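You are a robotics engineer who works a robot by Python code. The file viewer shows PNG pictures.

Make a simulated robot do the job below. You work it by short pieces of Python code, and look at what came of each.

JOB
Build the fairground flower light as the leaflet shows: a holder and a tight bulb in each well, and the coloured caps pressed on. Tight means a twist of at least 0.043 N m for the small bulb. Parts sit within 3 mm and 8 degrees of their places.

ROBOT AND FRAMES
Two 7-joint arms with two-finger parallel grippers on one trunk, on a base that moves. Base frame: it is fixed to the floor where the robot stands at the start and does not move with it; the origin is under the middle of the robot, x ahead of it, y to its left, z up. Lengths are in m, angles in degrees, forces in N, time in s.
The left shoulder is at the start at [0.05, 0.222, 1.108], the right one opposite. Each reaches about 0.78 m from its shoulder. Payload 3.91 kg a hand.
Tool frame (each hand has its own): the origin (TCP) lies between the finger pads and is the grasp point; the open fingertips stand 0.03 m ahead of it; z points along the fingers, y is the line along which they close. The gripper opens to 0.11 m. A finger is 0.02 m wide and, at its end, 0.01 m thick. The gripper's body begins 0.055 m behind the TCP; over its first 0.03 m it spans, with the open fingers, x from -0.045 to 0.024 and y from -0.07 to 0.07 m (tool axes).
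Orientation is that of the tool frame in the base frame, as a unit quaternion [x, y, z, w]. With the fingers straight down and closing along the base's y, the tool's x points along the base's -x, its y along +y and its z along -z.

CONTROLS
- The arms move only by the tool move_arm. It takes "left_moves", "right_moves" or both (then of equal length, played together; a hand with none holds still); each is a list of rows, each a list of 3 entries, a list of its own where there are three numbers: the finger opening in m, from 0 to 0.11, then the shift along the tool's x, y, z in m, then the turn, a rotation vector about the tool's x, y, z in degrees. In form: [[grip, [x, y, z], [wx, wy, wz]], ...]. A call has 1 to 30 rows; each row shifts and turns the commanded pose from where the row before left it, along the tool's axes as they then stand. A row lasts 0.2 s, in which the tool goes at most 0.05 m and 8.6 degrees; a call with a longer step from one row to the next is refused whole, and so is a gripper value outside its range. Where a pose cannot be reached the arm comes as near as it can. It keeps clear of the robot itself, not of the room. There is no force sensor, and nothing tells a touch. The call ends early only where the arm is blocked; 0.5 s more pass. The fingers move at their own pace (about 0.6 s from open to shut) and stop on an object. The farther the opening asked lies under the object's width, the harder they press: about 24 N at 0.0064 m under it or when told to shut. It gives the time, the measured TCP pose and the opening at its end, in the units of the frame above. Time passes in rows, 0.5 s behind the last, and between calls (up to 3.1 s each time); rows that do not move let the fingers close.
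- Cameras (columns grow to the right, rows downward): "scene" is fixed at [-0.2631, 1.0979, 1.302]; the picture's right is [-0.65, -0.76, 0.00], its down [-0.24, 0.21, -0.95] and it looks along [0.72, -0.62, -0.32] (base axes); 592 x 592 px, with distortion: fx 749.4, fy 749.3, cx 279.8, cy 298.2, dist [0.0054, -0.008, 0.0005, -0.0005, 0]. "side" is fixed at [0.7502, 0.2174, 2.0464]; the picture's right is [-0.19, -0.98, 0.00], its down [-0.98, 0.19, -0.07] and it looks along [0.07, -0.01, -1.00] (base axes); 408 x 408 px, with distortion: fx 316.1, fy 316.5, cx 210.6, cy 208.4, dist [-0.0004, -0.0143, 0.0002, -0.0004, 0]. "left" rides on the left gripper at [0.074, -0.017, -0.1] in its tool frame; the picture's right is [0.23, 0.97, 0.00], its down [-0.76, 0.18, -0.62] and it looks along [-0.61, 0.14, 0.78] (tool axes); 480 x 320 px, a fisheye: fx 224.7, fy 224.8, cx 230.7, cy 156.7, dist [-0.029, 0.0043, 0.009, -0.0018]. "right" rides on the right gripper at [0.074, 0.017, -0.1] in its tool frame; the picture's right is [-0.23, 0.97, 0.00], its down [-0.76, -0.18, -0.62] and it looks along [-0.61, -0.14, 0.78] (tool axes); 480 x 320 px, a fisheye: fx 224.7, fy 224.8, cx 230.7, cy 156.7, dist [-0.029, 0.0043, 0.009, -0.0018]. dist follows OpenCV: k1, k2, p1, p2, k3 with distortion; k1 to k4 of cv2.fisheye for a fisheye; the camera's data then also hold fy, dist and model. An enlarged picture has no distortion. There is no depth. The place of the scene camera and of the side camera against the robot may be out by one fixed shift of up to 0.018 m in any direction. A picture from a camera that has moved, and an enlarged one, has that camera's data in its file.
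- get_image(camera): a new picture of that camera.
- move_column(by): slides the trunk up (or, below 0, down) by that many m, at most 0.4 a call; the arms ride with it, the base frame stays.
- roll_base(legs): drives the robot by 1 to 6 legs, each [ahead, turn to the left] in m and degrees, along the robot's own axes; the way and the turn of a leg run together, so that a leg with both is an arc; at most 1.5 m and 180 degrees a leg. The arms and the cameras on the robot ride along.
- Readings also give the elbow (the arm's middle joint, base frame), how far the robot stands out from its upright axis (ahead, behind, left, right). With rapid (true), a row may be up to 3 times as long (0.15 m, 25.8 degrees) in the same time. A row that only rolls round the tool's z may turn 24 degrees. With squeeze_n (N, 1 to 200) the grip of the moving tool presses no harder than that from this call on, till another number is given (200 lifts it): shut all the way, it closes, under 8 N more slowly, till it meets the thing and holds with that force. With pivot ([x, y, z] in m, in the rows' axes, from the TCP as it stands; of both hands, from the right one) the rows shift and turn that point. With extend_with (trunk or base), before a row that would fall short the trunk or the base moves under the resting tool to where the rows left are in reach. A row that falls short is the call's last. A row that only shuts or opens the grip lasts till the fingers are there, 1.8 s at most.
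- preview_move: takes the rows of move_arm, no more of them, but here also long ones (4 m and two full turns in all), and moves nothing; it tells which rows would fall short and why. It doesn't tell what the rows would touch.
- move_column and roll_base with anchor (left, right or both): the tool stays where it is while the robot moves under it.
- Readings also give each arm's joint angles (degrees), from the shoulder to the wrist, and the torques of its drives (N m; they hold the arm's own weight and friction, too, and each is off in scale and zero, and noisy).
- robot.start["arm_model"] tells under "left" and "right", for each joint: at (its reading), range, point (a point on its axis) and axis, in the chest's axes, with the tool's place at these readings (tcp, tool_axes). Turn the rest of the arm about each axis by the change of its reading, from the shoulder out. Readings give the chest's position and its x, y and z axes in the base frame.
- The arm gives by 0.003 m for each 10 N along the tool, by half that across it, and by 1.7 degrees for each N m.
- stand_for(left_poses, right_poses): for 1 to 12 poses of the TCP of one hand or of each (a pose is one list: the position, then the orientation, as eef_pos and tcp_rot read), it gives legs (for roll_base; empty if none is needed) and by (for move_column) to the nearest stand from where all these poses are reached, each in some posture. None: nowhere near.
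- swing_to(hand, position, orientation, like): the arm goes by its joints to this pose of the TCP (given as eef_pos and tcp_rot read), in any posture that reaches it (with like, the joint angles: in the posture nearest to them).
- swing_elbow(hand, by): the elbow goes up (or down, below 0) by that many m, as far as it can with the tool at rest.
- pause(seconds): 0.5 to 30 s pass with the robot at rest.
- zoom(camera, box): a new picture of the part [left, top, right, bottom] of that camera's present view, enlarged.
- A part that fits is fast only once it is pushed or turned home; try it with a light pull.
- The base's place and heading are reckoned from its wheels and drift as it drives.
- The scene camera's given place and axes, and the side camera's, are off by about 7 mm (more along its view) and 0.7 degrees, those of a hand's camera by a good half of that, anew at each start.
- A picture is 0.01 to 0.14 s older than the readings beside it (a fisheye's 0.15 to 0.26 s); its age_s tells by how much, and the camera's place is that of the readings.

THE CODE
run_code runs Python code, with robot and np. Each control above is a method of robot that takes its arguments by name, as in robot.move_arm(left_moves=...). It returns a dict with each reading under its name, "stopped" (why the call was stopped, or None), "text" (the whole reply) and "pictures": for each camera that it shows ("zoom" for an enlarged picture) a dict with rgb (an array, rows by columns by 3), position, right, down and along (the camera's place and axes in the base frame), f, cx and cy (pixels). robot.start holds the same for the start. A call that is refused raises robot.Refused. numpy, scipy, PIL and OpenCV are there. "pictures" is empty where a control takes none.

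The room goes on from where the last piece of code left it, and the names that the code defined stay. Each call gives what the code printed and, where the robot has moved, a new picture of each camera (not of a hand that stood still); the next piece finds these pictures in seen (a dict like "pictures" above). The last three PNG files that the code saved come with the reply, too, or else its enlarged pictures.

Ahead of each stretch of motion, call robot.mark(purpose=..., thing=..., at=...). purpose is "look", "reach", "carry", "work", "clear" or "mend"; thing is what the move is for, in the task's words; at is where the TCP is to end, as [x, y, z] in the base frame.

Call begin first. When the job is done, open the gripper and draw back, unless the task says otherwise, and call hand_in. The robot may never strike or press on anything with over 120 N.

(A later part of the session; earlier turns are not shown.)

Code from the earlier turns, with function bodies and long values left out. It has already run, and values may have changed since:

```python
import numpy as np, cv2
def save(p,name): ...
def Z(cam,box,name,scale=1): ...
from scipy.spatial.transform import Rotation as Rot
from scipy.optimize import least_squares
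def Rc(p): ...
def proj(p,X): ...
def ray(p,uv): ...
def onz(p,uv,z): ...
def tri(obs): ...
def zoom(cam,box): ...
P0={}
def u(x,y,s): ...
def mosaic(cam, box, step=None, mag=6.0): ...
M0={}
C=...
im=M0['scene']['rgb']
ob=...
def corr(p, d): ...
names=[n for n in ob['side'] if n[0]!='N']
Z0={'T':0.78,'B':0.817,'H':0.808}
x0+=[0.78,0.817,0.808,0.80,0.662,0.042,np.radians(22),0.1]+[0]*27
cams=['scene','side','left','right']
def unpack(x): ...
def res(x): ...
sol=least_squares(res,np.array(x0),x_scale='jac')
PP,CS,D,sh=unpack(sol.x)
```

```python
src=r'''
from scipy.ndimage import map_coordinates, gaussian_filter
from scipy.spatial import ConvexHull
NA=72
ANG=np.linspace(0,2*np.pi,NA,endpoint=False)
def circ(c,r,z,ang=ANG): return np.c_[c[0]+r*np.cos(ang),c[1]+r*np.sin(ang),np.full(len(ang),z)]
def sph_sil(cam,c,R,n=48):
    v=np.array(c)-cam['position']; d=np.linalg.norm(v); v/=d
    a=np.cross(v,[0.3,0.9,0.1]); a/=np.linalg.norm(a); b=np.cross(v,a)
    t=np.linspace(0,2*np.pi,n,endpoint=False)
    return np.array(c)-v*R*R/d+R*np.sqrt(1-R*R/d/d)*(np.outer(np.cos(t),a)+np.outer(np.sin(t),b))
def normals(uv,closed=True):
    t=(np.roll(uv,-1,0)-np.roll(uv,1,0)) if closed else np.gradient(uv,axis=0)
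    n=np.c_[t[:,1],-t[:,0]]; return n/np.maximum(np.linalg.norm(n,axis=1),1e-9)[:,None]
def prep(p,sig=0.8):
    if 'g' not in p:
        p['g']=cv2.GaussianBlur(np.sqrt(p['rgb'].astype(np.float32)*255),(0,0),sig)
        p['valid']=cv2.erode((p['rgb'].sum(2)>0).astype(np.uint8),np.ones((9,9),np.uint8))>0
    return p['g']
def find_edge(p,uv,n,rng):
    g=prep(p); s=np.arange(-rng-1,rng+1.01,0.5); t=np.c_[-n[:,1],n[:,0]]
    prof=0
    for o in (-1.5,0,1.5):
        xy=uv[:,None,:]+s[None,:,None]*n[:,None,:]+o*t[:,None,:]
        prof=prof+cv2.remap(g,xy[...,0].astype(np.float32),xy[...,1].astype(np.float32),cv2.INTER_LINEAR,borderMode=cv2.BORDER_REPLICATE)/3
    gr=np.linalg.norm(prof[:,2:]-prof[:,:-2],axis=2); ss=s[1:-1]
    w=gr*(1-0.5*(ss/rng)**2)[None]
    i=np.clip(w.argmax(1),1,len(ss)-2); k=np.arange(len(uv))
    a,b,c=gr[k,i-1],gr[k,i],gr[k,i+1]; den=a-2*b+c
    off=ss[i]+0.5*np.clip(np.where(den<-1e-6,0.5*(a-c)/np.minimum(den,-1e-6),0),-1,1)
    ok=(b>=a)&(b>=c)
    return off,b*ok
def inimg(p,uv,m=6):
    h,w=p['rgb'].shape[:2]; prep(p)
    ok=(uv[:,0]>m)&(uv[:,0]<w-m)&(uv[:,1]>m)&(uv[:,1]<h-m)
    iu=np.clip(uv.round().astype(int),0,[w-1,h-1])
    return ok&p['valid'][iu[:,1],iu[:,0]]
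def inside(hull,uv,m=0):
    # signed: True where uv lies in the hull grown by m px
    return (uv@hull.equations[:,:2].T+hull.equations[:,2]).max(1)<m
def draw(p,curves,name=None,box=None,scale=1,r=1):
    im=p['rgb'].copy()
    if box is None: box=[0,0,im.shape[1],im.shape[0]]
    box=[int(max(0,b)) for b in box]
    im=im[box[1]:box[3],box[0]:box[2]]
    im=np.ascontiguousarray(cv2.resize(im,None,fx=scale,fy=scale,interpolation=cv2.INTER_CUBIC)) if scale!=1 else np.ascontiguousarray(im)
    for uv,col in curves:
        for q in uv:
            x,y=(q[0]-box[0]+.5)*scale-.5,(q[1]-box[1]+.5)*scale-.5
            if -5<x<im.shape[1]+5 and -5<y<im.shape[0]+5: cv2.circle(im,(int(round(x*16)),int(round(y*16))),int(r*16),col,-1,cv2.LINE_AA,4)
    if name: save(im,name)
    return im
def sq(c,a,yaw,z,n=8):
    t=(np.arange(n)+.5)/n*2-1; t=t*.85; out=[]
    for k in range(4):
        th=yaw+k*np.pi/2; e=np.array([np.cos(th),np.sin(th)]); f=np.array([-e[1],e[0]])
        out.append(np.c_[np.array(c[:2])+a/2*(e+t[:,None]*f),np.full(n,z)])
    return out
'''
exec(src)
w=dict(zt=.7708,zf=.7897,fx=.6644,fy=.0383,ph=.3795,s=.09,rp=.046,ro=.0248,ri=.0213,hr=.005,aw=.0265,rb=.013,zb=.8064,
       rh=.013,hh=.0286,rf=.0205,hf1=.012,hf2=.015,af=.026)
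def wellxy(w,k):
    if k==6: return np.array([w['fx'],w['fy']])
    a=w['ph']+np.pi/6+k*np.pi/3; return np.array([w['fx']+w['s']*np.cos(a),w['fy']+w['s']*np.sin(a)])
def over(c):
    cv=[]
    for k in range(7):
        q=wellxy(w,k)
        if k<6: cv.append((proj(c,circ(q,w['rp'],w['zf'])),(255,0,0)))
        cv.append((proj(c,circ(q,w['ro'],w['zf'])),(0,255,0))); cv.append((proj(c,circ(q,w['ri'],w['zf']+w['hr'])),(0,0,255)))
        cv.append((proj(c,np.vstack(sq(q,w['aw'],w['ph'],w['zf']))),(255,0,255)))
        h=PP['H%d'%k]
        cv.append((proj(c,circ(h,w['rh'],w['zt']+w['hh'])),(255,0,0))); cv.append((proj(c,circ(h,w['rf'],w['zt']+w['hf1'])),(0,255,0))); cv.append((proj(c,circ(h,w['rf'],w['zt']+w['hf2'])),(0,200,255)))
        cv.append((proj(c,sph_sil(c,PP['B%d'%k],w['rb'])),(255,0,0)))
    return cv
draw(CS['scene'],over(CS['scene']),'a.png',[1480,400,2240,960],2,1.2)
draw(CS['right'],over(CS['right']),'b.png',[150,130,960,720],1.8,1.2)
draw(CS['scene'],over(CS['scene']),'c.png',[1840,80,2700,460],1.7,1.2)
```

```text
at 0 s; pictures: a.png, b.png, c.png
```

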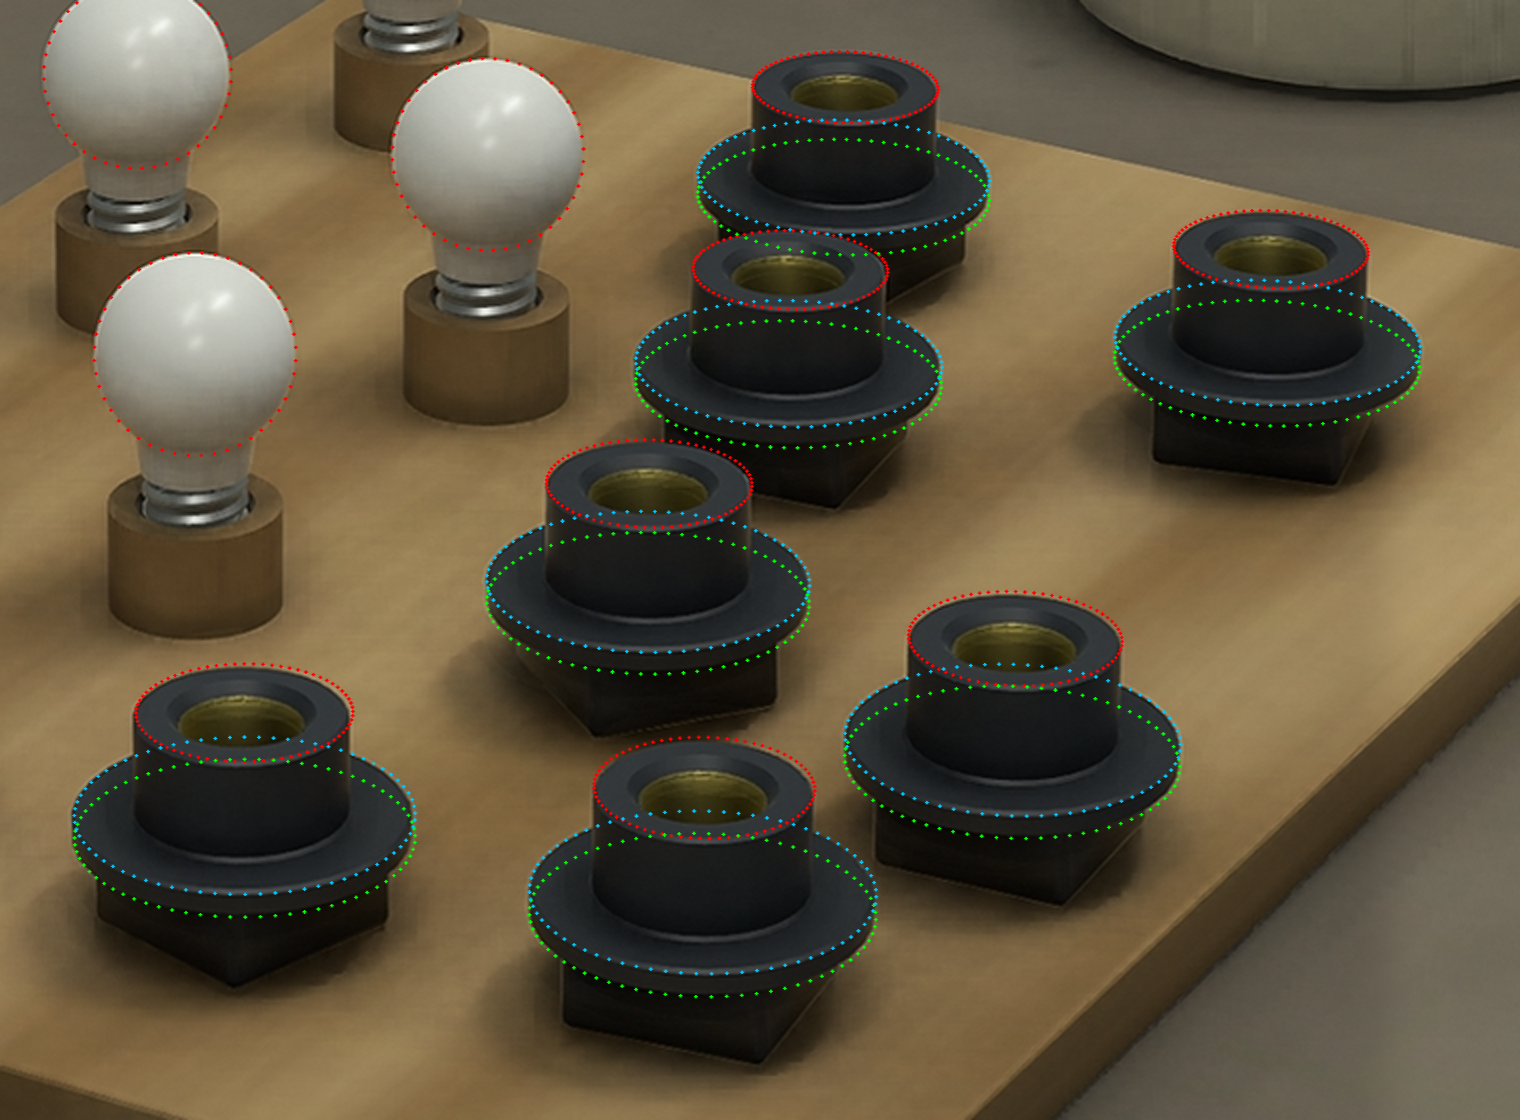

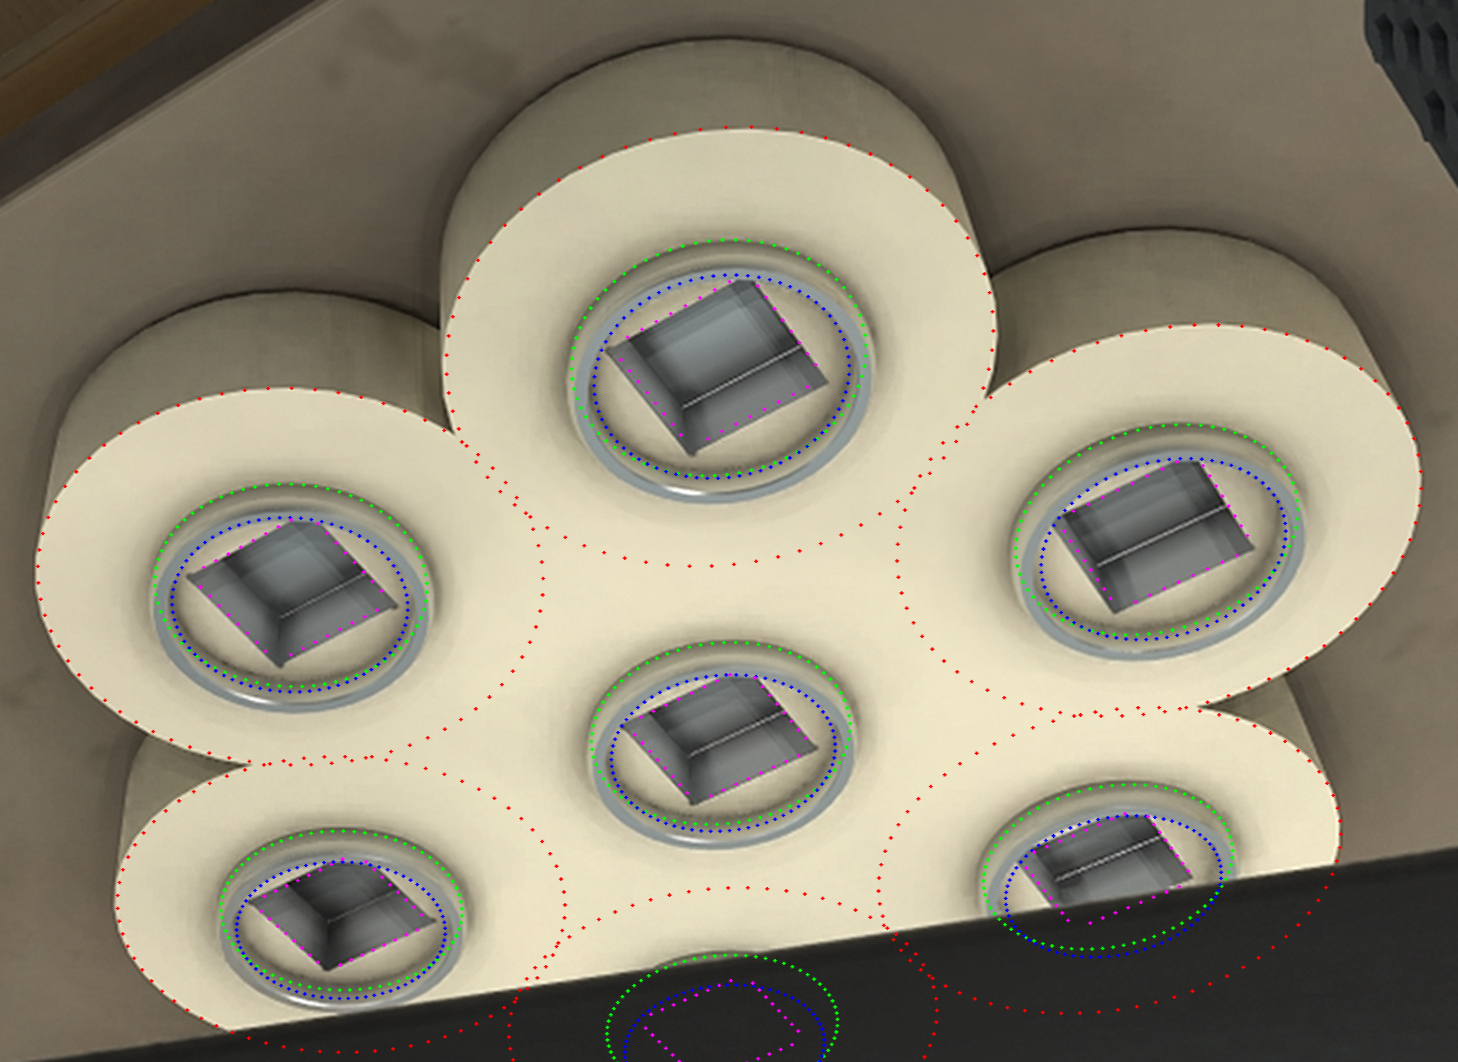

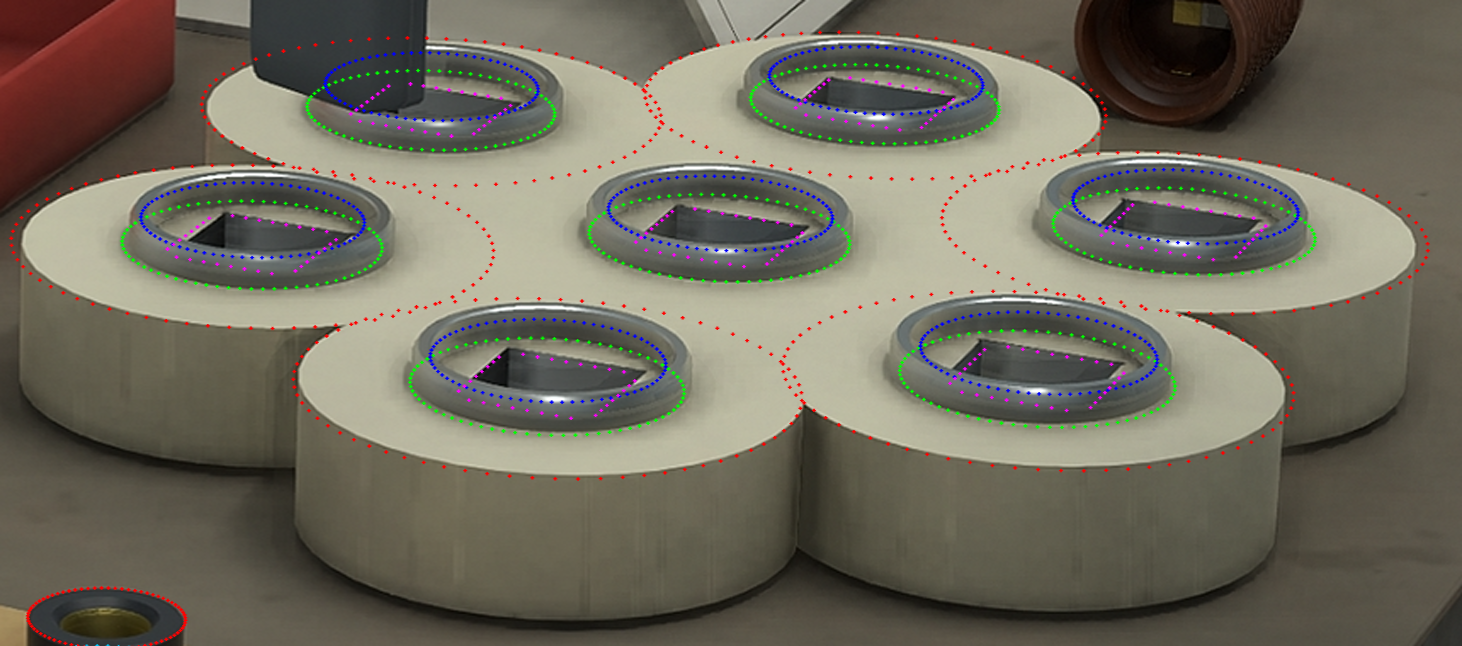

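```python
src2=r'''
class Trk(dict):
    def __init__(s,d): super().__init__(d); s.used=set()
    def __getitem__(s,k): s.used.add(k); return dict.__getitem__(s,k)
def rev(prof,ang=ANG): return np.vstack([circ((0,0),r,z,ang) for r,z in prof])
def posed(w,n,els,z0):
    # tilt about the local origin, then shift
    R=Rot.from_rotvec([w[n+'rx'],w[n+'ry'],0]).as_matrix() if n+'rx' in w else np.eye(3)
    t=np.array([w[n+'x'],w[n+'y'],z0+(w[n+'z'] if n+'z' in w else 0)])
    return [(k,P@R.T+t) for k,P in els]
def holder_els(w,yaw,foot=True):
    b=.0005
    els=[('hull',rev([(w['rh'],w['hf2']),(w['rh'],w['hh']-b),(w['rh']-b,w['hh'])])),
         ('hull',rev([(w['rf']-b,w['hf1']),(w['rf'],w['hf1']+b),(w['rf'],w['hf2']-b),(w['rf']-b,w['hf2'])])),
         ('bore',rev([(w['rbo'],w['hh']-w['dbo'])]))]
    if foot:
        a=yaw+np.pi/4+np.arange(4)*np.pi/2; r=w['af']/np.sqrt(2)
        els.append(('hull',np.vstack([circ((0,0),r,0,a),circ((0,0),r,w['hf1'],a)])))
    return els
def o_holder(n): return lambda w: posed(w,n,holder_els(w,w[n+'a']),w['zt'])
LAT=np.radians(np.arange(-80,91,10)); A36=ANG[::2]
def bulb_els(w): return [('hull',rev([(w['rb']*np.cos(t)+1e-6,w['rb']*np.sin(t)) for t in LAT],A36)),('occ',rev([(.0085,-.009),(.0075,-.02)],A36))]
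def o_bulb(n):
    def f(w):
        e=bulb_els(w)+[('occ',rev([(.0115,w['zt']-w['zb']),(.0115,w['zt']-w['zb']+.0135)],A36))]
        return posed(w,n,e,w['zb'])
    return f
def cap_els(w):
    pr=[(w['rc'],.004)]+[(w['rc']*np.cos(t)+1e-6,w['hc']-w['dc']+w['dc']*np.sin(t)) for t in LAT[8:]]
    return [('hull',rev(pr,A36)),('hull',rev([(w['rcb']-.0008,0),(w['rcb'],.001),(w['rcb'],.004),(w['rcb']-.0008,.005)]))]
def o_cap(n): return lambda w: posed(w,n,cap_els(w),w['zt'])
def wellxy(w,k,n='f'):
    c=np.array([w[n+'x'],w[n+'y']])
    if k==6: return c
    a=w[n+'a']+np.pi/6+k*np.pi/3; return c+w['s']*np.array([np.cos(a),np.sin(a)])
def o_flower(n='f',squares=range(7)):
    def f(w):
        els=[]
        for k in range(7):
            q=wellxy(w,k,n)
            if k<6: els.append(('curve',circ(q,w['rp'],w['zf'],w[n+'a']+np.pi/6+k*np.pi/3+np.radians(np.linspace(-100,100,50)))))
            els.append(('occ',np.vstack([circ(q,w['ro'],w['zf'],A36),circ(q,w['ro'],w['zf']+w['hr'],A36)])))
            if k in squares:
                for P in sq(q,w['aw'],w[n+'a']+w['wa'],w['zf']): els.append((('sq',k,n),P))
        return els
    return f
def o_board(n):
    def f(w):
        c=np.array([w[n+'x'],w[n+'y']]); a=w[n+'a']; e=np.array([np.cos(a),np.sin(a)]); g=np.array([-e[1],e[0]]); t=np.linspace(-.96,.96,40)[:,None]; els=[]
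        for d,h,L,s in ((e,w[n+'d'],w[n+'w'],g),(-e,w[n+'d'],w[n+'w'],g),(g,w[n+'w'],w[n+'d'],e),(-g,w[n+'w'],w[n+'d'],e)):
            els.append(('curve',np.c_[c+d*h/2+t*s*L/2,np.full(40,w['zt'])]))
        return els
    return f
def camof(w,v):
    c=v['cam']; q=corr(v,[w[c+str(i)] for i in range(6)])
    if c in('scene','side'): q['position']=q['position']+np.array([w['shx'],w['shy'],w['shz']])
    for key in (v.get('stand'),v.get('own')):
        if key and key+'0' in w:
            d=[w[key+str(i)] for i in range(6)]; R=Rot.from_rotvec(d[3:]).as_matrix(); o=np.array([.6,.25,.8]) if key==v.get('stand') else v['tcp']
            q['position']=o+R@(q['position']-o)+d[:3]
            for a in('right','down','along'): q[a]=R@q[a]
    return q
CAMT={'left':(np.array([.074,-.018,-.1]),),'right':(np.array([.074,.018,-.1]),)}
def raybox(o,d,lo,hi):
    t1=(np.array(lo)-o)/d; t2=(np.array(hi)-o)/d
    return np.minimum(t1,t2).max(1),np.maximum(t1,t2).min(1)
def grip_hidden(v,c,X):
    hid=np.zeros(len(X),bool)
    for (T,R,wd) in v.get('tools',[]):
        o=(c['position']-T)@R; d=(X-c['position'])@R; d=np.where(np.abs(d)<1e-9,1e-9,d); h=wd/2
        for lo,hi in (([-.012,h-.0015,-.06],[.012,h+.013,.032]),([-.012,-h-.013,-.06],[.012,-h+.0015,.032]),([-.015,h-.0015,-.06],[.015,h+.02,.01]),([-.015,-h-.02,-.06],[.015,-h+.0015,.01]),([-.05,-.08,-.12],[.0265,.08,-.054])):
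            a,b=raybox(o,d,lo,hi); hid|=(a<b)&(b>0)&(a<1)
    return hid
def samples(w,v,objs,step=7):
    c=camof(w,v); E={n:f(w) for n,f in objs.items()}; H=[]
    for n,els in E.items():
        for i,(k,P) in enumerate(els):
            if k in('hull','occ') and ((P-c['position'])@c['along']).min()>.02:
                uv=proj(c,P); hh,ww=v['rgb'].shape[:2]
                if uv[:,0].max()<0 or uv[:,1].max()<0 or uv[:,0].min()>ww or uv[:,1].min()>hh: continue
                H.append((n,i,ConvexHull(uv),np.linalg.norm((P.mean(0)-c['position'])[:2]),uv,k,P[:,2].max()))
    out=[]
    for n,els in E.items():
        offs=np.cumsum([0]+[len(P) for k,P in els]); I=[];J=[];T=[];N=[];K=[]
        for i,(k,P) in enumerate(els):
            if k=='occ' or ((P-c['position'])@c['along']).min()<.02: continue
            if k=='hull':
                me=[h for h in H if h[0]==n and h[1]==i]
                if not me: continue
                hl,dist,uv=me[0][2:5]; vs=hl.vertices; nx=np.roll(vs,-1); L=np.linalg.norm(uv[nx]-uv[vs],axis=1); cum=np.r_[0,np.cumsum(L)]
                s=np.linspace(0,cum[-1],int(np.clip(cum[-1]/step,12,90)),endpoint=False); e=np.clip(np.searchsorted(cum,s,'right')-1,0,len(vs)-1)
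                ii,jj,t=vs[e],nx[e],(s-cum[e])/L[e]; d=uv[jj]-uv[ii]; nn=np.c_[d[:,1],-d[:,0]]/L[e][:,None]
            else:
                uv=proj(c,P); ii=jj=np.arange(len(P)); t=np.zeros(len(P)); nn=normals(uv,k=='bore'); dist=np.linalg.norm((P.mean(0)-c['position'])[:2])
            X=P[ii]*(1-t[:,None])+P[jj]*t[:,None]; q=proj(c,X); ok=inimg(v,q)&~grip_hidden(v,c,X)
            if not ok.any(): continue
            for h in H:
                if h[0]==n:
                    if h[1]!=i and k in('hull','curve'): ok&=~inside(h[2],q,1.5 if k=='hull' else 3)
                elif h[0][0]!='f' and (k!='hull' and k!='bore' or h[3]<dist or h[0][0]==n[0] or h[6]>P[:,2].max()+.01): ok&=~inside(h[2],q,4)
            if isinstance(k,tuple):
                d=c['position']-X; Y=X+d*(w['hr']/d[:,2])[:,None]; ok&=np.linalg.norm(Y[:,:2]-wellxy(w,k[1],k[2]),axis=1)<w['ri']-.0015
            if k=='bore':
                d=c['position']-P.mean(0)
                if d[2]/np.linalg.norm(d)<.7: ok&=False
            I+=list(ii[ok]+offs[i]);J+=list(jj[ok]+offs[i]);T+=list(t[ok]);N+=list(nn[ok]);K+=[i]*int(ok.sum())
        if I: out.append(dict(n=n,I=np.array(I),J=np.array(J),T=np.array(T)[:,None],N=np.array(N),K=np.array(K)))
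    return c,E,out
def stack(els): return np.vstack([P for k,P in els])
def fit(w,views,free,prior={},rngs=(6,4,3),thr=5,verbose=True,cov=False):
    # views: list of (picture, {name: object}, names to use or None); prior: {key:(mean,sd)}
    free=list(free); ix={k:i for i,k in enumerate(free)}
    for it,rng in enumerate(rngs):
        A=np.zeros((len(free),)*2); b=np.zeros(len(free)); stats=[]; cache={}
        for vw in views:
            v,objs=vw[:2]; use=vw[2] if len(vw)>2 else None
            c,E,S=samples(w,v,objs); tw=Trk(w); camof(tw,v); ck=[k for k in tw.used if k in ix]
            cs={}
            for k in ck: w2=dict(w); w2[k]+=1e-6; cs[k]=camof(w2,v)
            rr=[]; v['last']=[]
            for s in S:
                n=s['n']
                if use is not None and n not in use: continue
                f=objs[n]
                if (n,id(f)) not in cache:
                    tw=Trk(w); G=stack(f(tw)); dG={}
                    for k in tw.used:
                        if k in ix: w2=dict(w); w2[k]+=1e-6; dG[k]=stack(f(w2))
                    cache[n,id(f)]=(G,dG)
                G,dG=cache[n,id(f)]; pt=lambda G:G[s['I']]*(1-s['T'])+G[s['J']]*s['T']
                X=pt(G); q=proj(c,X); off,st=find_edge(v,q,s['N'],rng*v.get('rs',1)); ok=st>thr
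                if ok.sum()<3: continue
                Jm=np.zeros((len(q),len(free)))
                for k,G2 in dG.items(): Jm[:,ix[k]]=((proj(c,pt(G2))-q)*s['N']).sum(1)/1e-6
                for k,c2 in cs.items(): Jm[:,ix[k]]+=((proj(c2,X)-q)*s['N']).sum(1)/1e-6
                sc=max(.6,rng/3)*v.get('rs',1); wt=ok*np.minimum(st/15,1)/(1+(off/sc)**2)/(v.get('sd',1.5))**2
                A+=Jm.T@(Jm*wt[:,None]); b+=Jm.T@(wt*off); rr+=list(off[ok]); v['last'].append((n,q[ok],off[ok],s['N'][ok],s['K'][ok]))
            stats.append((v.get('name',v['cam']),len(rr),round(float(np.median(np.abs(rr))),2) if rr else None))
        for k in free:
            m,sd=prior.get(k,(w[k],.05)); A[ix[k],ix[k]]+=1/sd**2; b[ix[k]]+=(m-w[k])/sd**2
        dx=np.linalg.solve(A,b)
        for k in free: w[k]+=dx[ix[k]]
    if verbose: print(stats)
    sd=np.sqrt(np.diag(np.linalg.inv(A))); return dict(zip(free,sd))
def show(w,v,objs,name=None,box=None,scale=1,r=1,use=None):
    c,E,S=samples(w,v,objs); cv=[]
    for s in S:
        if use and s['n'] not in use: continue
        G=stack(E[s['n']]); cv.append((proj(c,G[s['I']]*(1-s['T'])+G[s['J']]*s['T']),(255,0,255)))
    return draw(v,cv,name,box,scale,r)
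def tools(r): return [(np.array(r[h+'_eef_pos']),Rot.from_quat(r[h+'_tcp_rot']).as_matrix(),r[h+'_width']) for h in('left','right')]
'''
exec(src2)
w=dict(zt=.7708,zf=.7897,fx=.6644,fy=.0383,fa=.3795,wa=0,s=.0895,rp=.0455,ro=.0255,ri=.022,hr=.006,aw=.028,rb=.013,zb=.8064,
       rh=.013,hh=.0286,rf=.0205,hf1=.0125,hf2=.015,af=.026,rbo=.0075,dbo=.002,rc=.029,hc=.056,dc=.029,rcb=.0297,shx=sh[0],shy=sh[1],shz=sh[2])
for i,c in enumerate(cams):
    for j in range(6): w[c+str(j)]=D[i,j]
    M0[c]['tools']=tools(robot.start); M0[c]['name']=c+'_0'
# holder turns from the nearest foot corner in the scene picture
cor={0:(1600,894),1:(1861,932),2:(2011,853),3:(1779,768),4:(1898,654),6:(2149,643)}
for k in range(7):
    w['H%dx'%k],w['H%dy'%k]=PP['H%d'%k][:2]; w['B%dx'%k],w['B%dy'%k]=PP['B%d'%k][:2]
    if k in cor:
        d=onz(CS['scene'],cor[k],w['zt'])[0]-PP['H%d'%k]; w['H%da'%k]=np.arctan2(d[1],d[0])-np.pi/4; print(k,np.hypot(*d[:2])*2**.5,np.degrees(w['H%da'%k]))
d=onz(CS['scene'],(1962,532),w['zt'])[0]-PP['H5']; w['H5a']=np.arctan2(d[1],d[0])-np.pi/4; print(5,np.hypot(*d[:2])*2**.5,np.degrees(w['H5a']))
CAPS={'G1':(182,321),'R1':(304,242),'B1':(416,174),'R2':(274,412),'B2':(394,349),'Y':(317,531),'G2':(557,382)}
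for k,uv in CAPS.items(): w['C'+k+'x'],w['C'+k+'y']=onz(CS['side'],uv,w['zt']+.028)[0,:2]
w['t1x'],w['t1y']=((PP['T1a']+PP['T1c'])/2)[:2]; d=PP['T1d']-PP['T1a']; w['t1a']=np.arctan2(d[1],d[0]); w['t1d']=.239; w['t1w']=.3097
c2=onz(CS['side'],[(239,647),(640,393),(455,89),(54,338)],w['zt']); w['t2x'],w['t2y']=c2.mean(0)[:2]; d=c2[3]-c2[0]; w['t2a']=np.arctan2(d[1],d[0]); w['t2d']=np.linalg.norm(d); w['t2w']=np.linalg.norm(c2[1]-c2[0])
OBJ={'f':o_flower(),'t1':o_board('t1'),'t2':o_board('t2')}
for k in range(7): OBJ['H%d'%k]=o_holder('H%d'%k); OBJ['B%d'%k]=o_bulb('B%d'%k)
for k in CAPS: OBJ['C'+k]=o_cap('C'+k)
PRI={}
for i,c in enumerate(cams):
    s=1 if i<2 else .55
    for j,sd in enumerate([.004,.004,.008]+[np.radians(.4)]*3): PRI[c+str(j)]=(0,sd*s)
for k in('shx','shy','shz'): PRI[k]=(0,.008)
V0=[(M0[c],dict(OBJ)) for c in cams]
import time; t=time.time()
free=[k for k in w if k not in('ro','ri','hr')]
sd=fit(w,V0,free,PRI,rngs=(8,6,6,4,3,3)); print(time.time()-t)
print({k:(round(w[k]*1000,2),round(sd[k]*1000,2)) for k in free if k[0] not in 'HBC'})
print([round(np.degrees(w['H%da'%k]),1) for k in range(7)],[round(np.degrees(sd['H%da'%k]),2) for k in range(7)])
show(w,M0['scene'],OBJ,'a.png',[1480,400,2240,960],2,1.2)
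show(w,M0['scene'],OBJ,'b.png',[0,280,1400,1120],1,1.2)
show(w,M0['side'],OBJ,'c.png',None,1,1)
```

```text
0 0.022405991983743625 93.04266118527558
1 0.023004585323934013 118.59288506759107
2 0.02277907429206738 113.88049323031063
3 0.021709905544451097 69.31997829287762
4 0.021363852123825737 117.75713859399154
6 0.023146443836807543 126.47280218533999
5 0.025344981647602467 -165.12619370785723
[('scene_0', 1477, 0.22), ('side_0', 1633, 0.21), ('left_0', 650, 0.23), ('right_0', 213, 0.15)]
7.1204187870025635
{'zt': (np.float64(774.9), np.float64(3.01)), 'zf': (np.float64(792.89), np.float64(2.96)), 'fx': (np.float64(664.33), np.float64(2.75)), 'fy': (np.float64(37.08), np.float64(1.93)), 'fa': (np.float64(379.06), np.float64(2.07)), 'wa': (np.float64(0.64), np.float64(6.39)), 's': (np.float64(87.99), np.float64(0.4)), 'rp': (np.float64(45.92), np.float64(0.21)), 'aw': (np.float64(27.07), np.float64(0.15)), 'rb': (np.float64(13.0), np.float64(0.07)), 'zb': (np.float64(810.12), np.float64(2.92)), 'rh': (np.float64(12.9), np.float64(0.08)), 'hh': (np.float64(28.35), np.float64(0.15)), 'rf': (np.float64(20.35), np.float64(0.1)), 'hf1': (np.float64(11.83), np.float64(0.14)), 'hf2': (np.float64(15.38), np.float64(0.12)), 'af': (np.float64(23.82), np.float64(0.19)), 'rbo': (np.float64(7.65), np.float64(0.05)), 'dbo': (np.float64(1.14), np.float64(0.15)), 'rc': (np.float64(28.36), np.float64(0.14)), 'hc': (np.float64(54.36), np.float64(0.27)), 'dc': (np.float64(29.96), np.float64(0.47)), 'rcb': (np.float64(29.06), np.float64(0.14)), 'shx': (np.float64(5.48), np.float64(3.86)), 'shy': (np.float64(0.94), np.float64(3.43)), 'shz': (np.float64(-6.82), np.float64(3.98)), 'scene0': (np.float64(1.41), np.float64(3.09)), 'scene1': (np.float64(1.9), np.float64(3.46)), 'scene2': (np.float64(4.1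), np.float64(5.59)), 'scene3': (np.float64(-0.01), np.float64(0.31)), 'scene4': (np.float64(10.83), np.float64(1.95)), 'scene5': (np.float64(1.61), np.float64(0.69)), 'side0': (np.float64(-1.9), np.float64(3.16)), 'side1': (np.float64(-1.71), np.float64(3.52)), 'side2': (np.float64(-1.19), np.float64(4.89)), 'side3': (np.float64(-0.26), np.float64(1.78)), 'side4': (np.float64(4.52), np.float64(1.1)), 'side5': (np.float64(-5.93), np.float64(2.03)), 'left0': (np.float64(0.16), np.float64(1.73)), 'left1': (np.float64(-1.22), np.float64(1.62)), 'left2': (np.float64(-6.95), np.float64(2.82)), 'left3': (np.float64(-3.26), np.float64(1.33)), 'left4': (np.float64(-3.29), np.float64(1.68)), 'left5': (np.float64(1.69), np.float64(1.66)), 'right0': (np.float64(0.6), np.float64(1.76)), 'right1': (np.float64(1.13), np.float64(1.64)), 'right2': (np.float64(4.04), np.float64(2.85)), 'right3': (np.float64(-6.35), np.float64(2.0)), 'right4': (np.float64(3.81), np.float64(1.92)), 'right5': (np.float64(1.55), np.float64(1.7)), 't1x': (np.float64(550.6), np.float64(2.43)), 't1y': (np.float64(366.45), np.float64(1.73)), 't1a': (np.float64(324.36), np.float64(2.12)), 't1d': (np.float64(240.0), np.float64(1.08)), 't1w': (np.float64(309.67), np.float64(1.38)), 't2x': (np.float64(741.39), np.float64(3.0)), 't2y': (np.float64(604.08), np.float64(2.43)), 't2a': (np.float64(380.23), np.float64(2.21)), 't2d': (np.float64(239.95), np.float64(1.1)), 't2w': (np.float64(309.45), np.float64(1.38))}
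[np.float64(92.8), np.float64(112.3), np.float64(109.2), np.float64(75.3), np.float64(116.4), np.float64(-167.1), np.float64(115.7)] [np.float64(1.3), np.float64(1.23), np.float64(1.19), np.float64(1.29), np.float64(1.5), np.float64(1.86), np.float64(1.33)]
at 0 s; pictures: a.png, b.png, c.png
```

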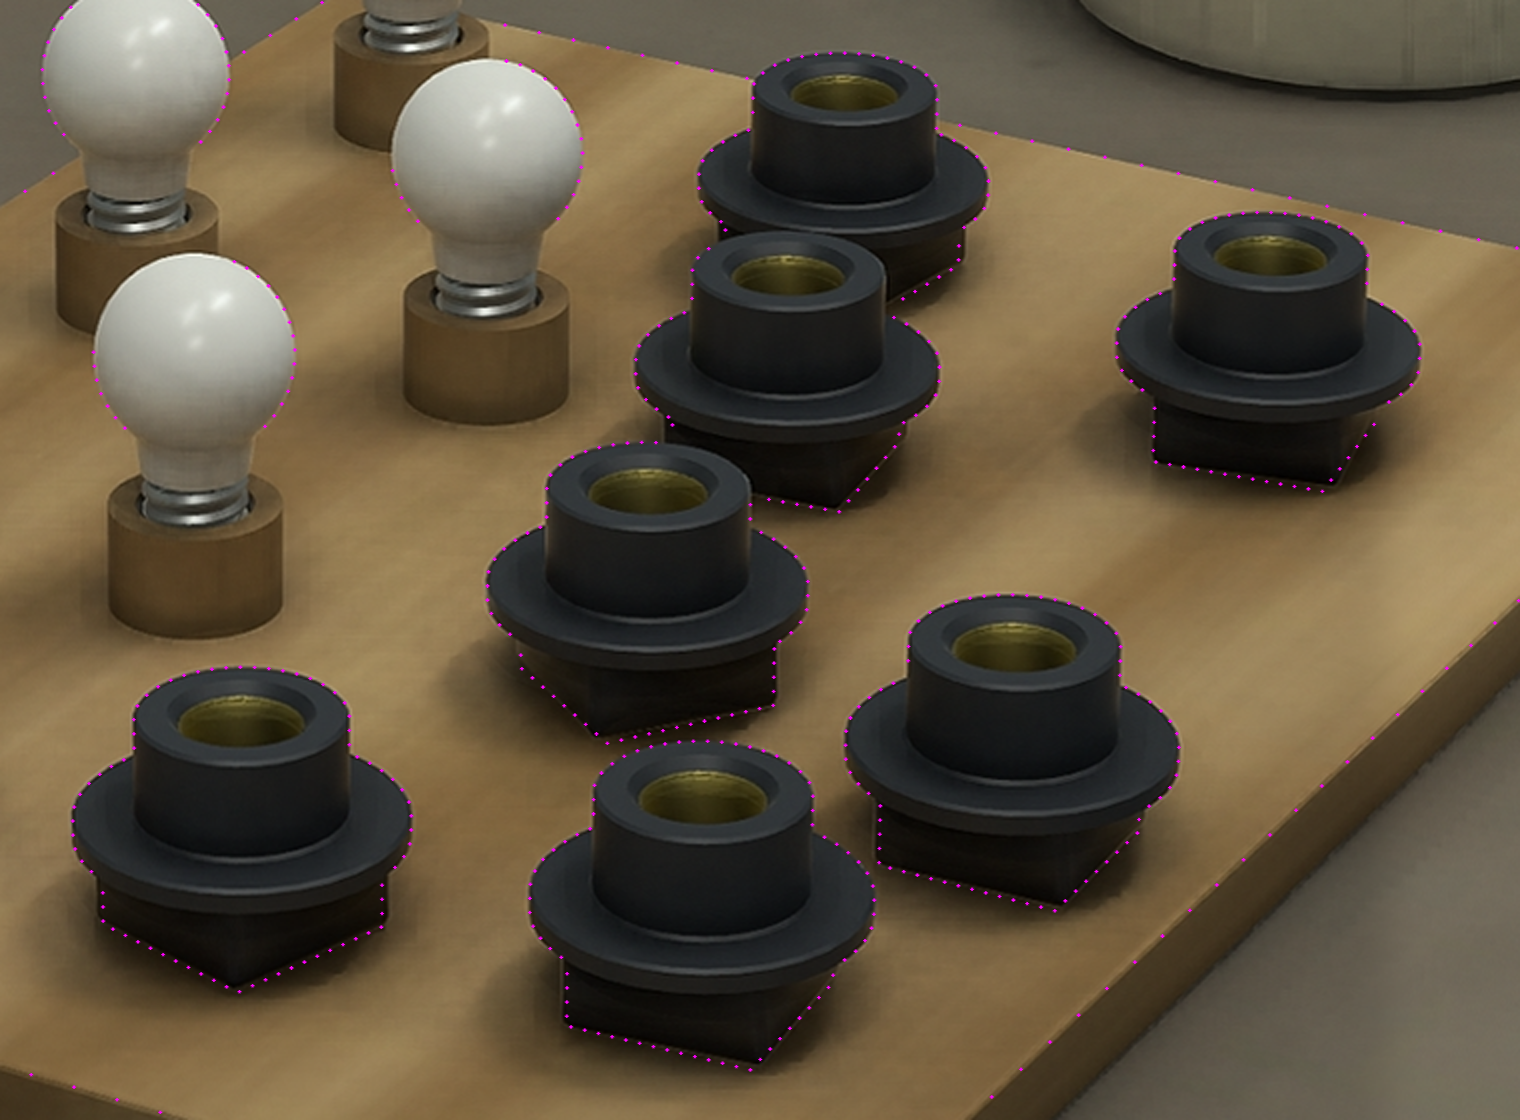

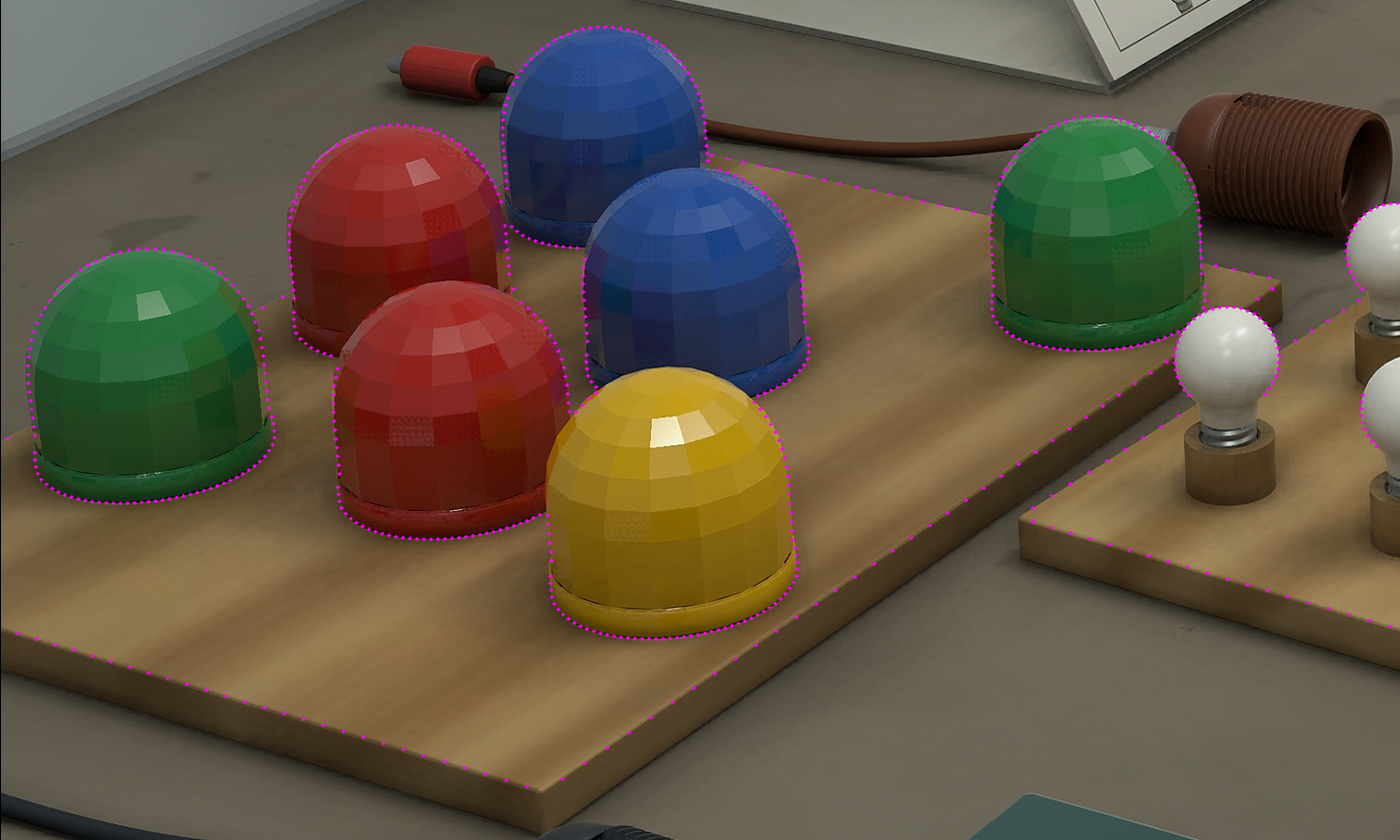

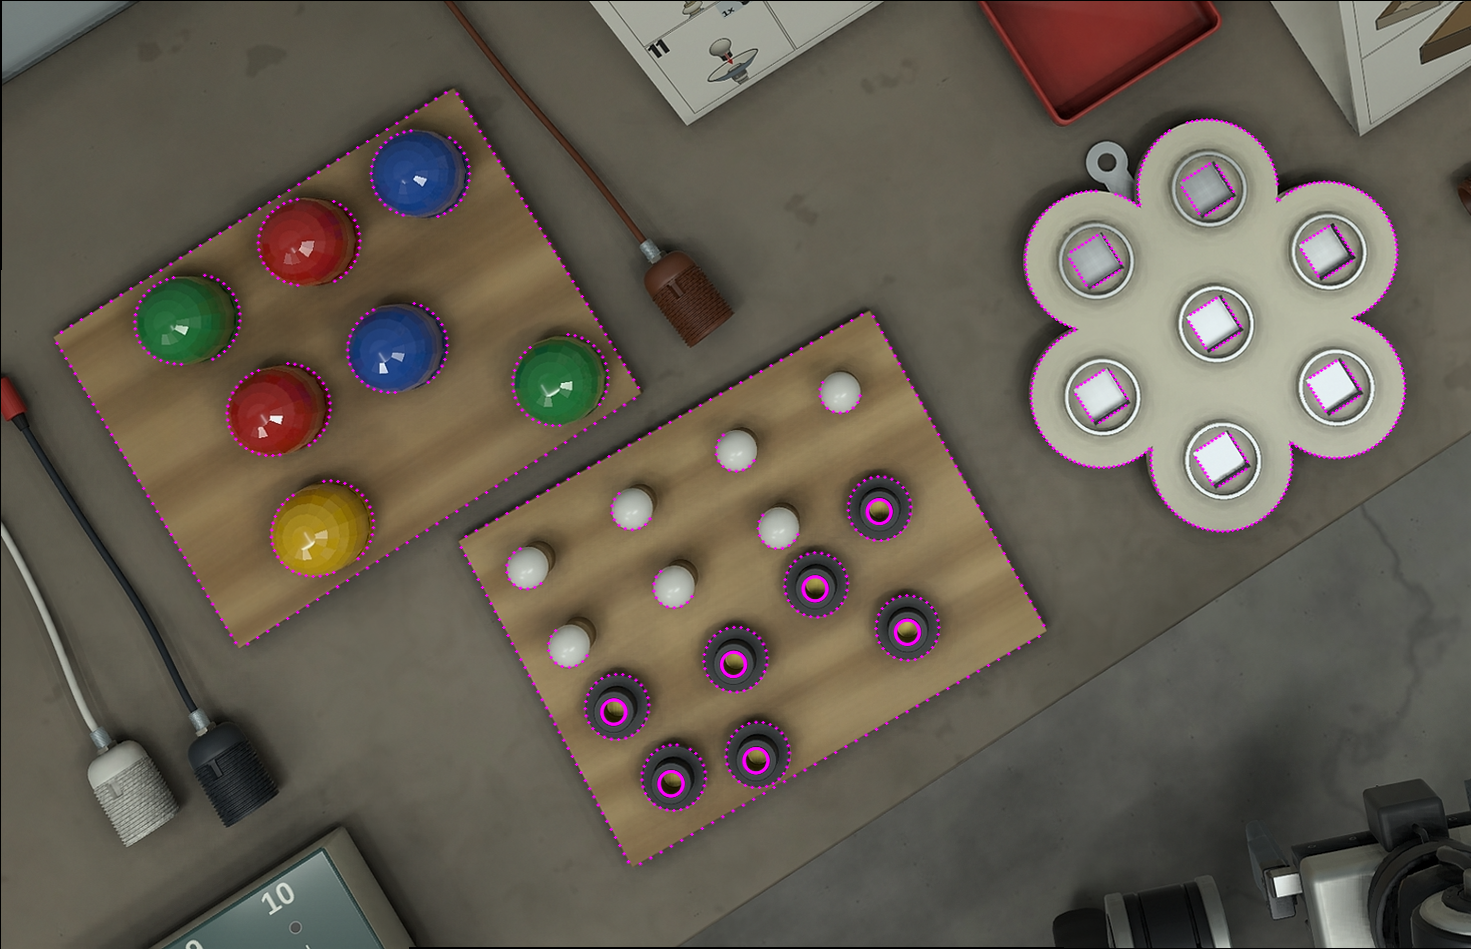

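```python
LG={}
LG['sd']=Z('side',[205,308,335,408],'a.png',2)
LG['l']=Z('left',[60,0,220,60],'b.png',2)
LG['r']=Z('right',[100,0,280,60],'c.png',2)
for k,z in LG.items(): print(k,z['f'],z['cx'],z['cy'],z['rgb'].shape)
```

```text
sd 986.9 17.4 -262.5 (408, 408, 3)
l 390.0 499.8 559.3 (480, 480, 3)
r 427.9 362.3 557.2 (480, 480, 3)
at 0 s; pictures: a.png, b.png, c.png
```

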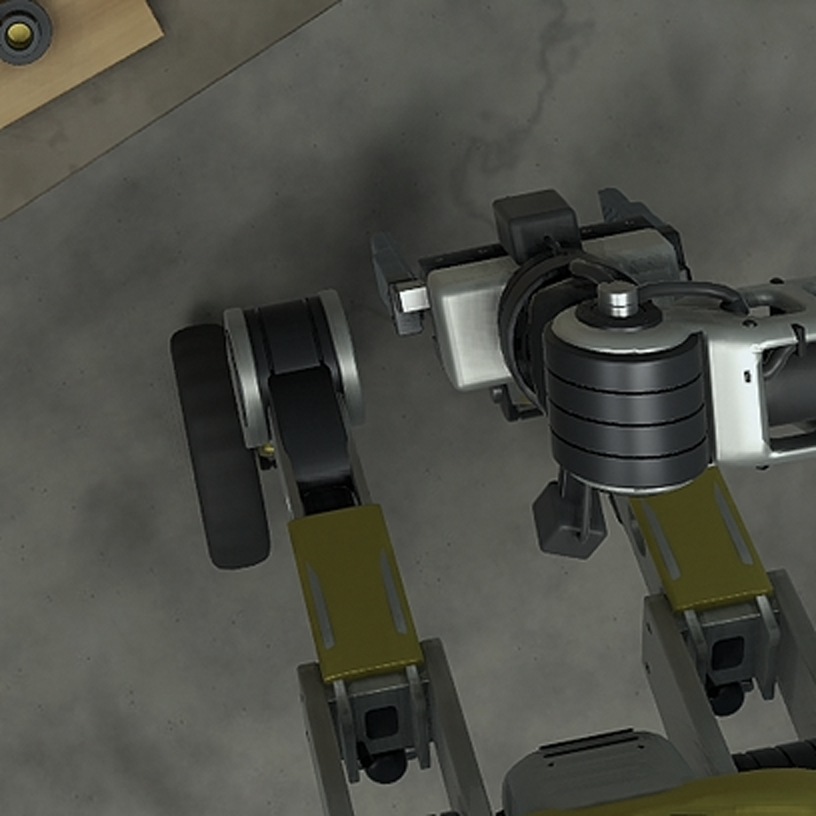

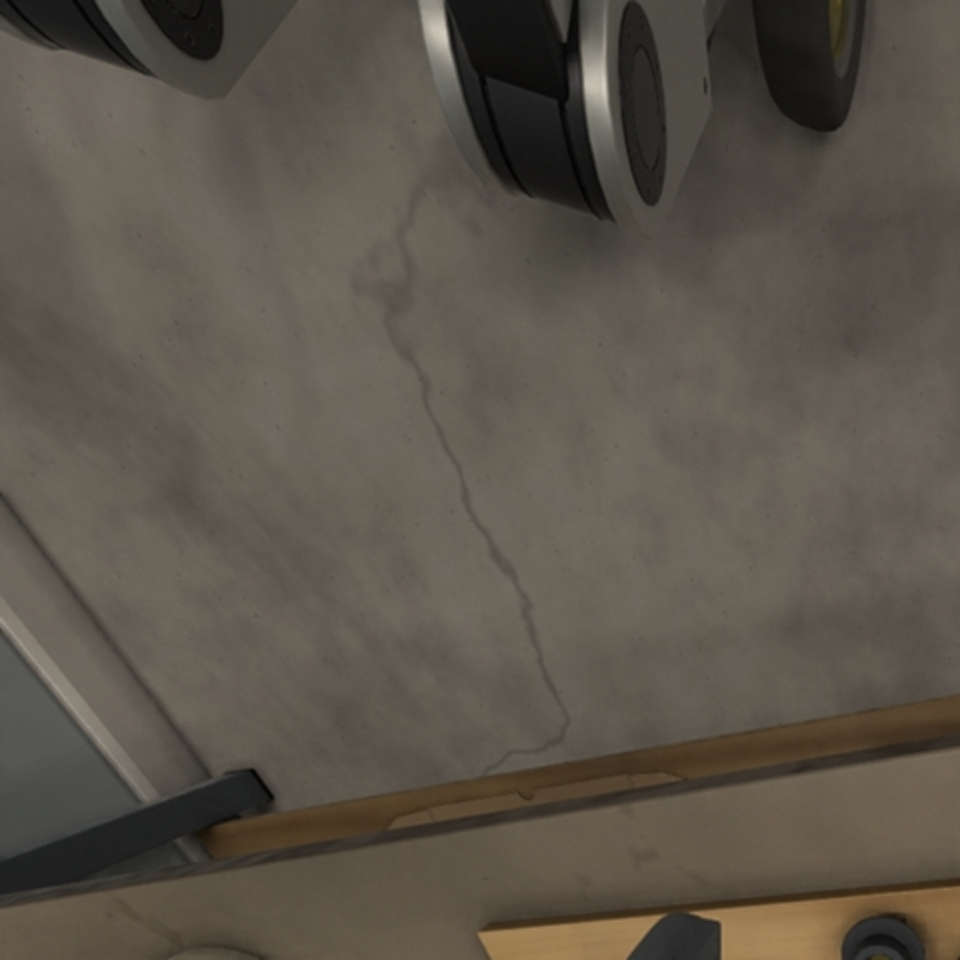

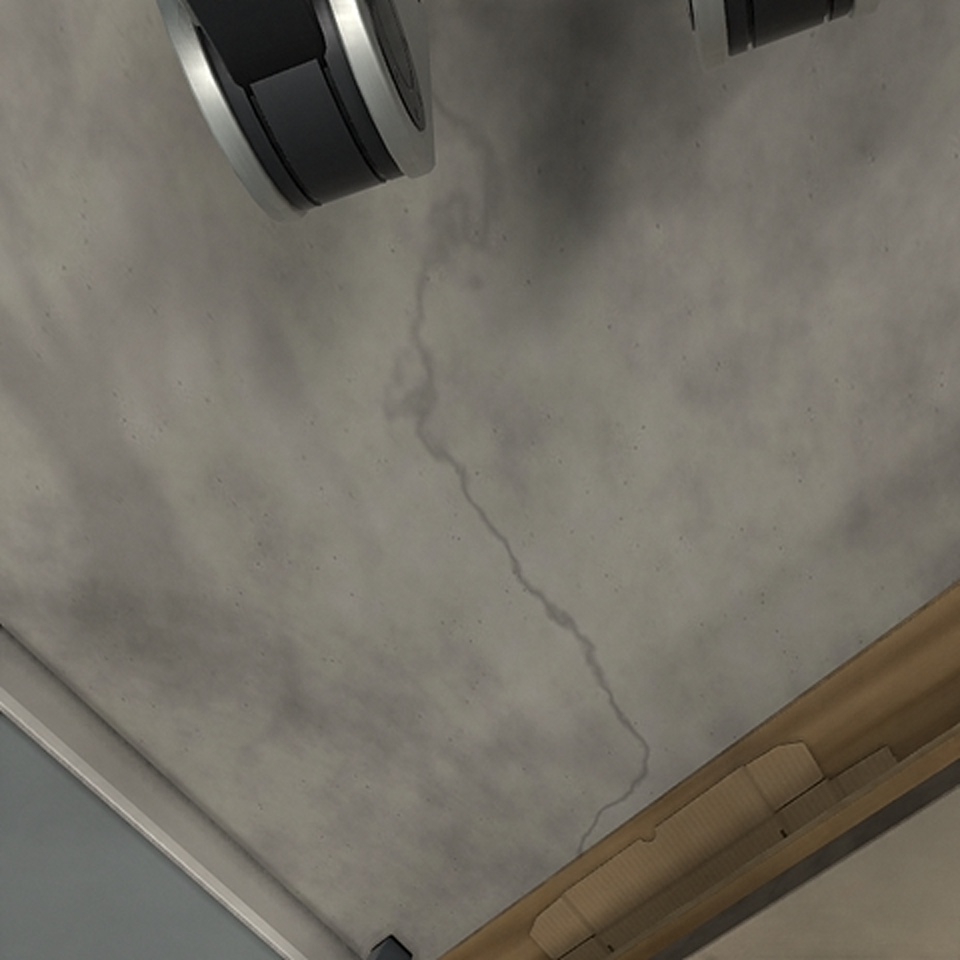

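```python
def cz(z,cam): z=dict(z); z['cam']=cam; return camof(w,z)
sdz,lz,rz=cz(LG['sd'],'side'),cz(LG['l'],'left'),cz(LG['r'],'right')
print('link end',tri([(sdz,u(300,368,2)),(lz,u(525,88,2))]))
print('joint front',tri([(sdz,u(285,300,2)),(lz,u(560,205,2))]))
print('wheel front',tri([(sdz,u(198,325,2)),(lz,u(820,128,2))]))
print('wheel',onz(sdz,[u(198,325,2),u(240,568,2)],.13))
for zz in (.9,1.0,1.1,1.2): print('head/chest',zz,onz(sdz,[u(590,735,2),u(700,770,2)],zz))
scz=cz(zoom('scene',[280,280,592,592]),'scene')
# bench edge
e=onz(camof(w,M0['side']),[(680,945),(1470,433)],w['zt']-.01); d=e[0]-e[1]; th=np.arctan2(d[1],d[0])-np.pi/2; nrm=np.array([np.cos(th),np.sin(th),0]); print('edge',np.degrees(th),e@nrm)
def lineplane(c,p,q):
    r=ray(c,[p,q]); n=np.cross(r[0],r[1]); return n,n@c['position']
def shelf(a,b):
    # line along the bench seen in two pictures -> (a,z)
    A=[];B=[]
    for n,k in (a,b): A.append([n@nrm,n[2]]); B.append(k-(n@np.array([-nrm[1],nrm[0],0]))*0)
    return np.linalg.solve(A,B)
print('low shelf',shelf(lineplane(scz,u(497,562,1.5),u(320,885,1.5)),lineplane(rz,u(440,958,2),u(958,582,2))))
print('leg foot',tri([(scz,u(512,672,1.5)),(lz,u(245,775,2))]), tri([(scz,u(512,672,1.5)),(lz,u(245,775,2))])[0]@nrm)
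AM=robot.start['arm_model']
def fk(hand,q):
    m=AM[hand]; R=np.eye(3); t=np.zeros(3); pts=[];axs=[]
    for i in range(7):
        p=np.array(m['point'][i]); a=np.array(m['axis'][i]); a=a/np.linalg.norm(a)
        pts.append(R@p+t); axs.append(R@a)
        Ri=Rot.from_rotvec(a*np.radians(q[i]-m['at'][i])).as_matrix()
        t=R@(p-Ri@p)+t; R=R@Ri
    return R@np.array(m['tcp'])+t,R@np.array(m['tool_axes']).T,np.array(pts),np.array(axs)
q=np.array(AM['left']['at'])
for e in (2,10,20,30,40,60):
    q[3]=e; p=fk('left',q)[2]; print(e,np.linalg.norm(p[5]-p[1]))
```

```text
link end (array([0.1579, 0.1171, 0.479 ]), [0.4, 0.4])
joint front (array([0.1938, 0.1149, 0.4384]), [1.6, 1.6])
wheel front (array([0.0507, 0.1809, 0.0414]), [3.0, 3.0])
wheel [[ 0.0797  0.1808  0.13  ]
 [-0.1438  0.1839  0.13  ]]
head/chest 0.9 [[ 0.096   0.0247  0.9   ]
 [ 0.0665 -0.0314  0.9   ]]
head/chest 1.0 [[ 0.154   0.0418  1.    ]
 [ 0.1271 -0.0094  1.    ]]
head/chest 1.1 [[0.212  0.0589 1.1   ]
 [0.1877 0.0126 1.1   ]]
head/chest 1.2 [[0.27   0.076  1.2   ]
 [0.2482 0.0346 1.2   ]]
edge 21.71821279427608 [0.4753 0.4753]
low shelf [0.5312 0.2512]
leg foot (array([ 0.7989, -0.5464, -0.0035]), [8.8, 8.8]) 0.5400201876840144
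2 0.5863207900943316
10 0.5869652930325672
20 0.5837515989335259
30 0.5760964241569851
40 0.5640580788110574
60 0.5272313897267701
at 0 s; pictures: 071_zoom.png
```

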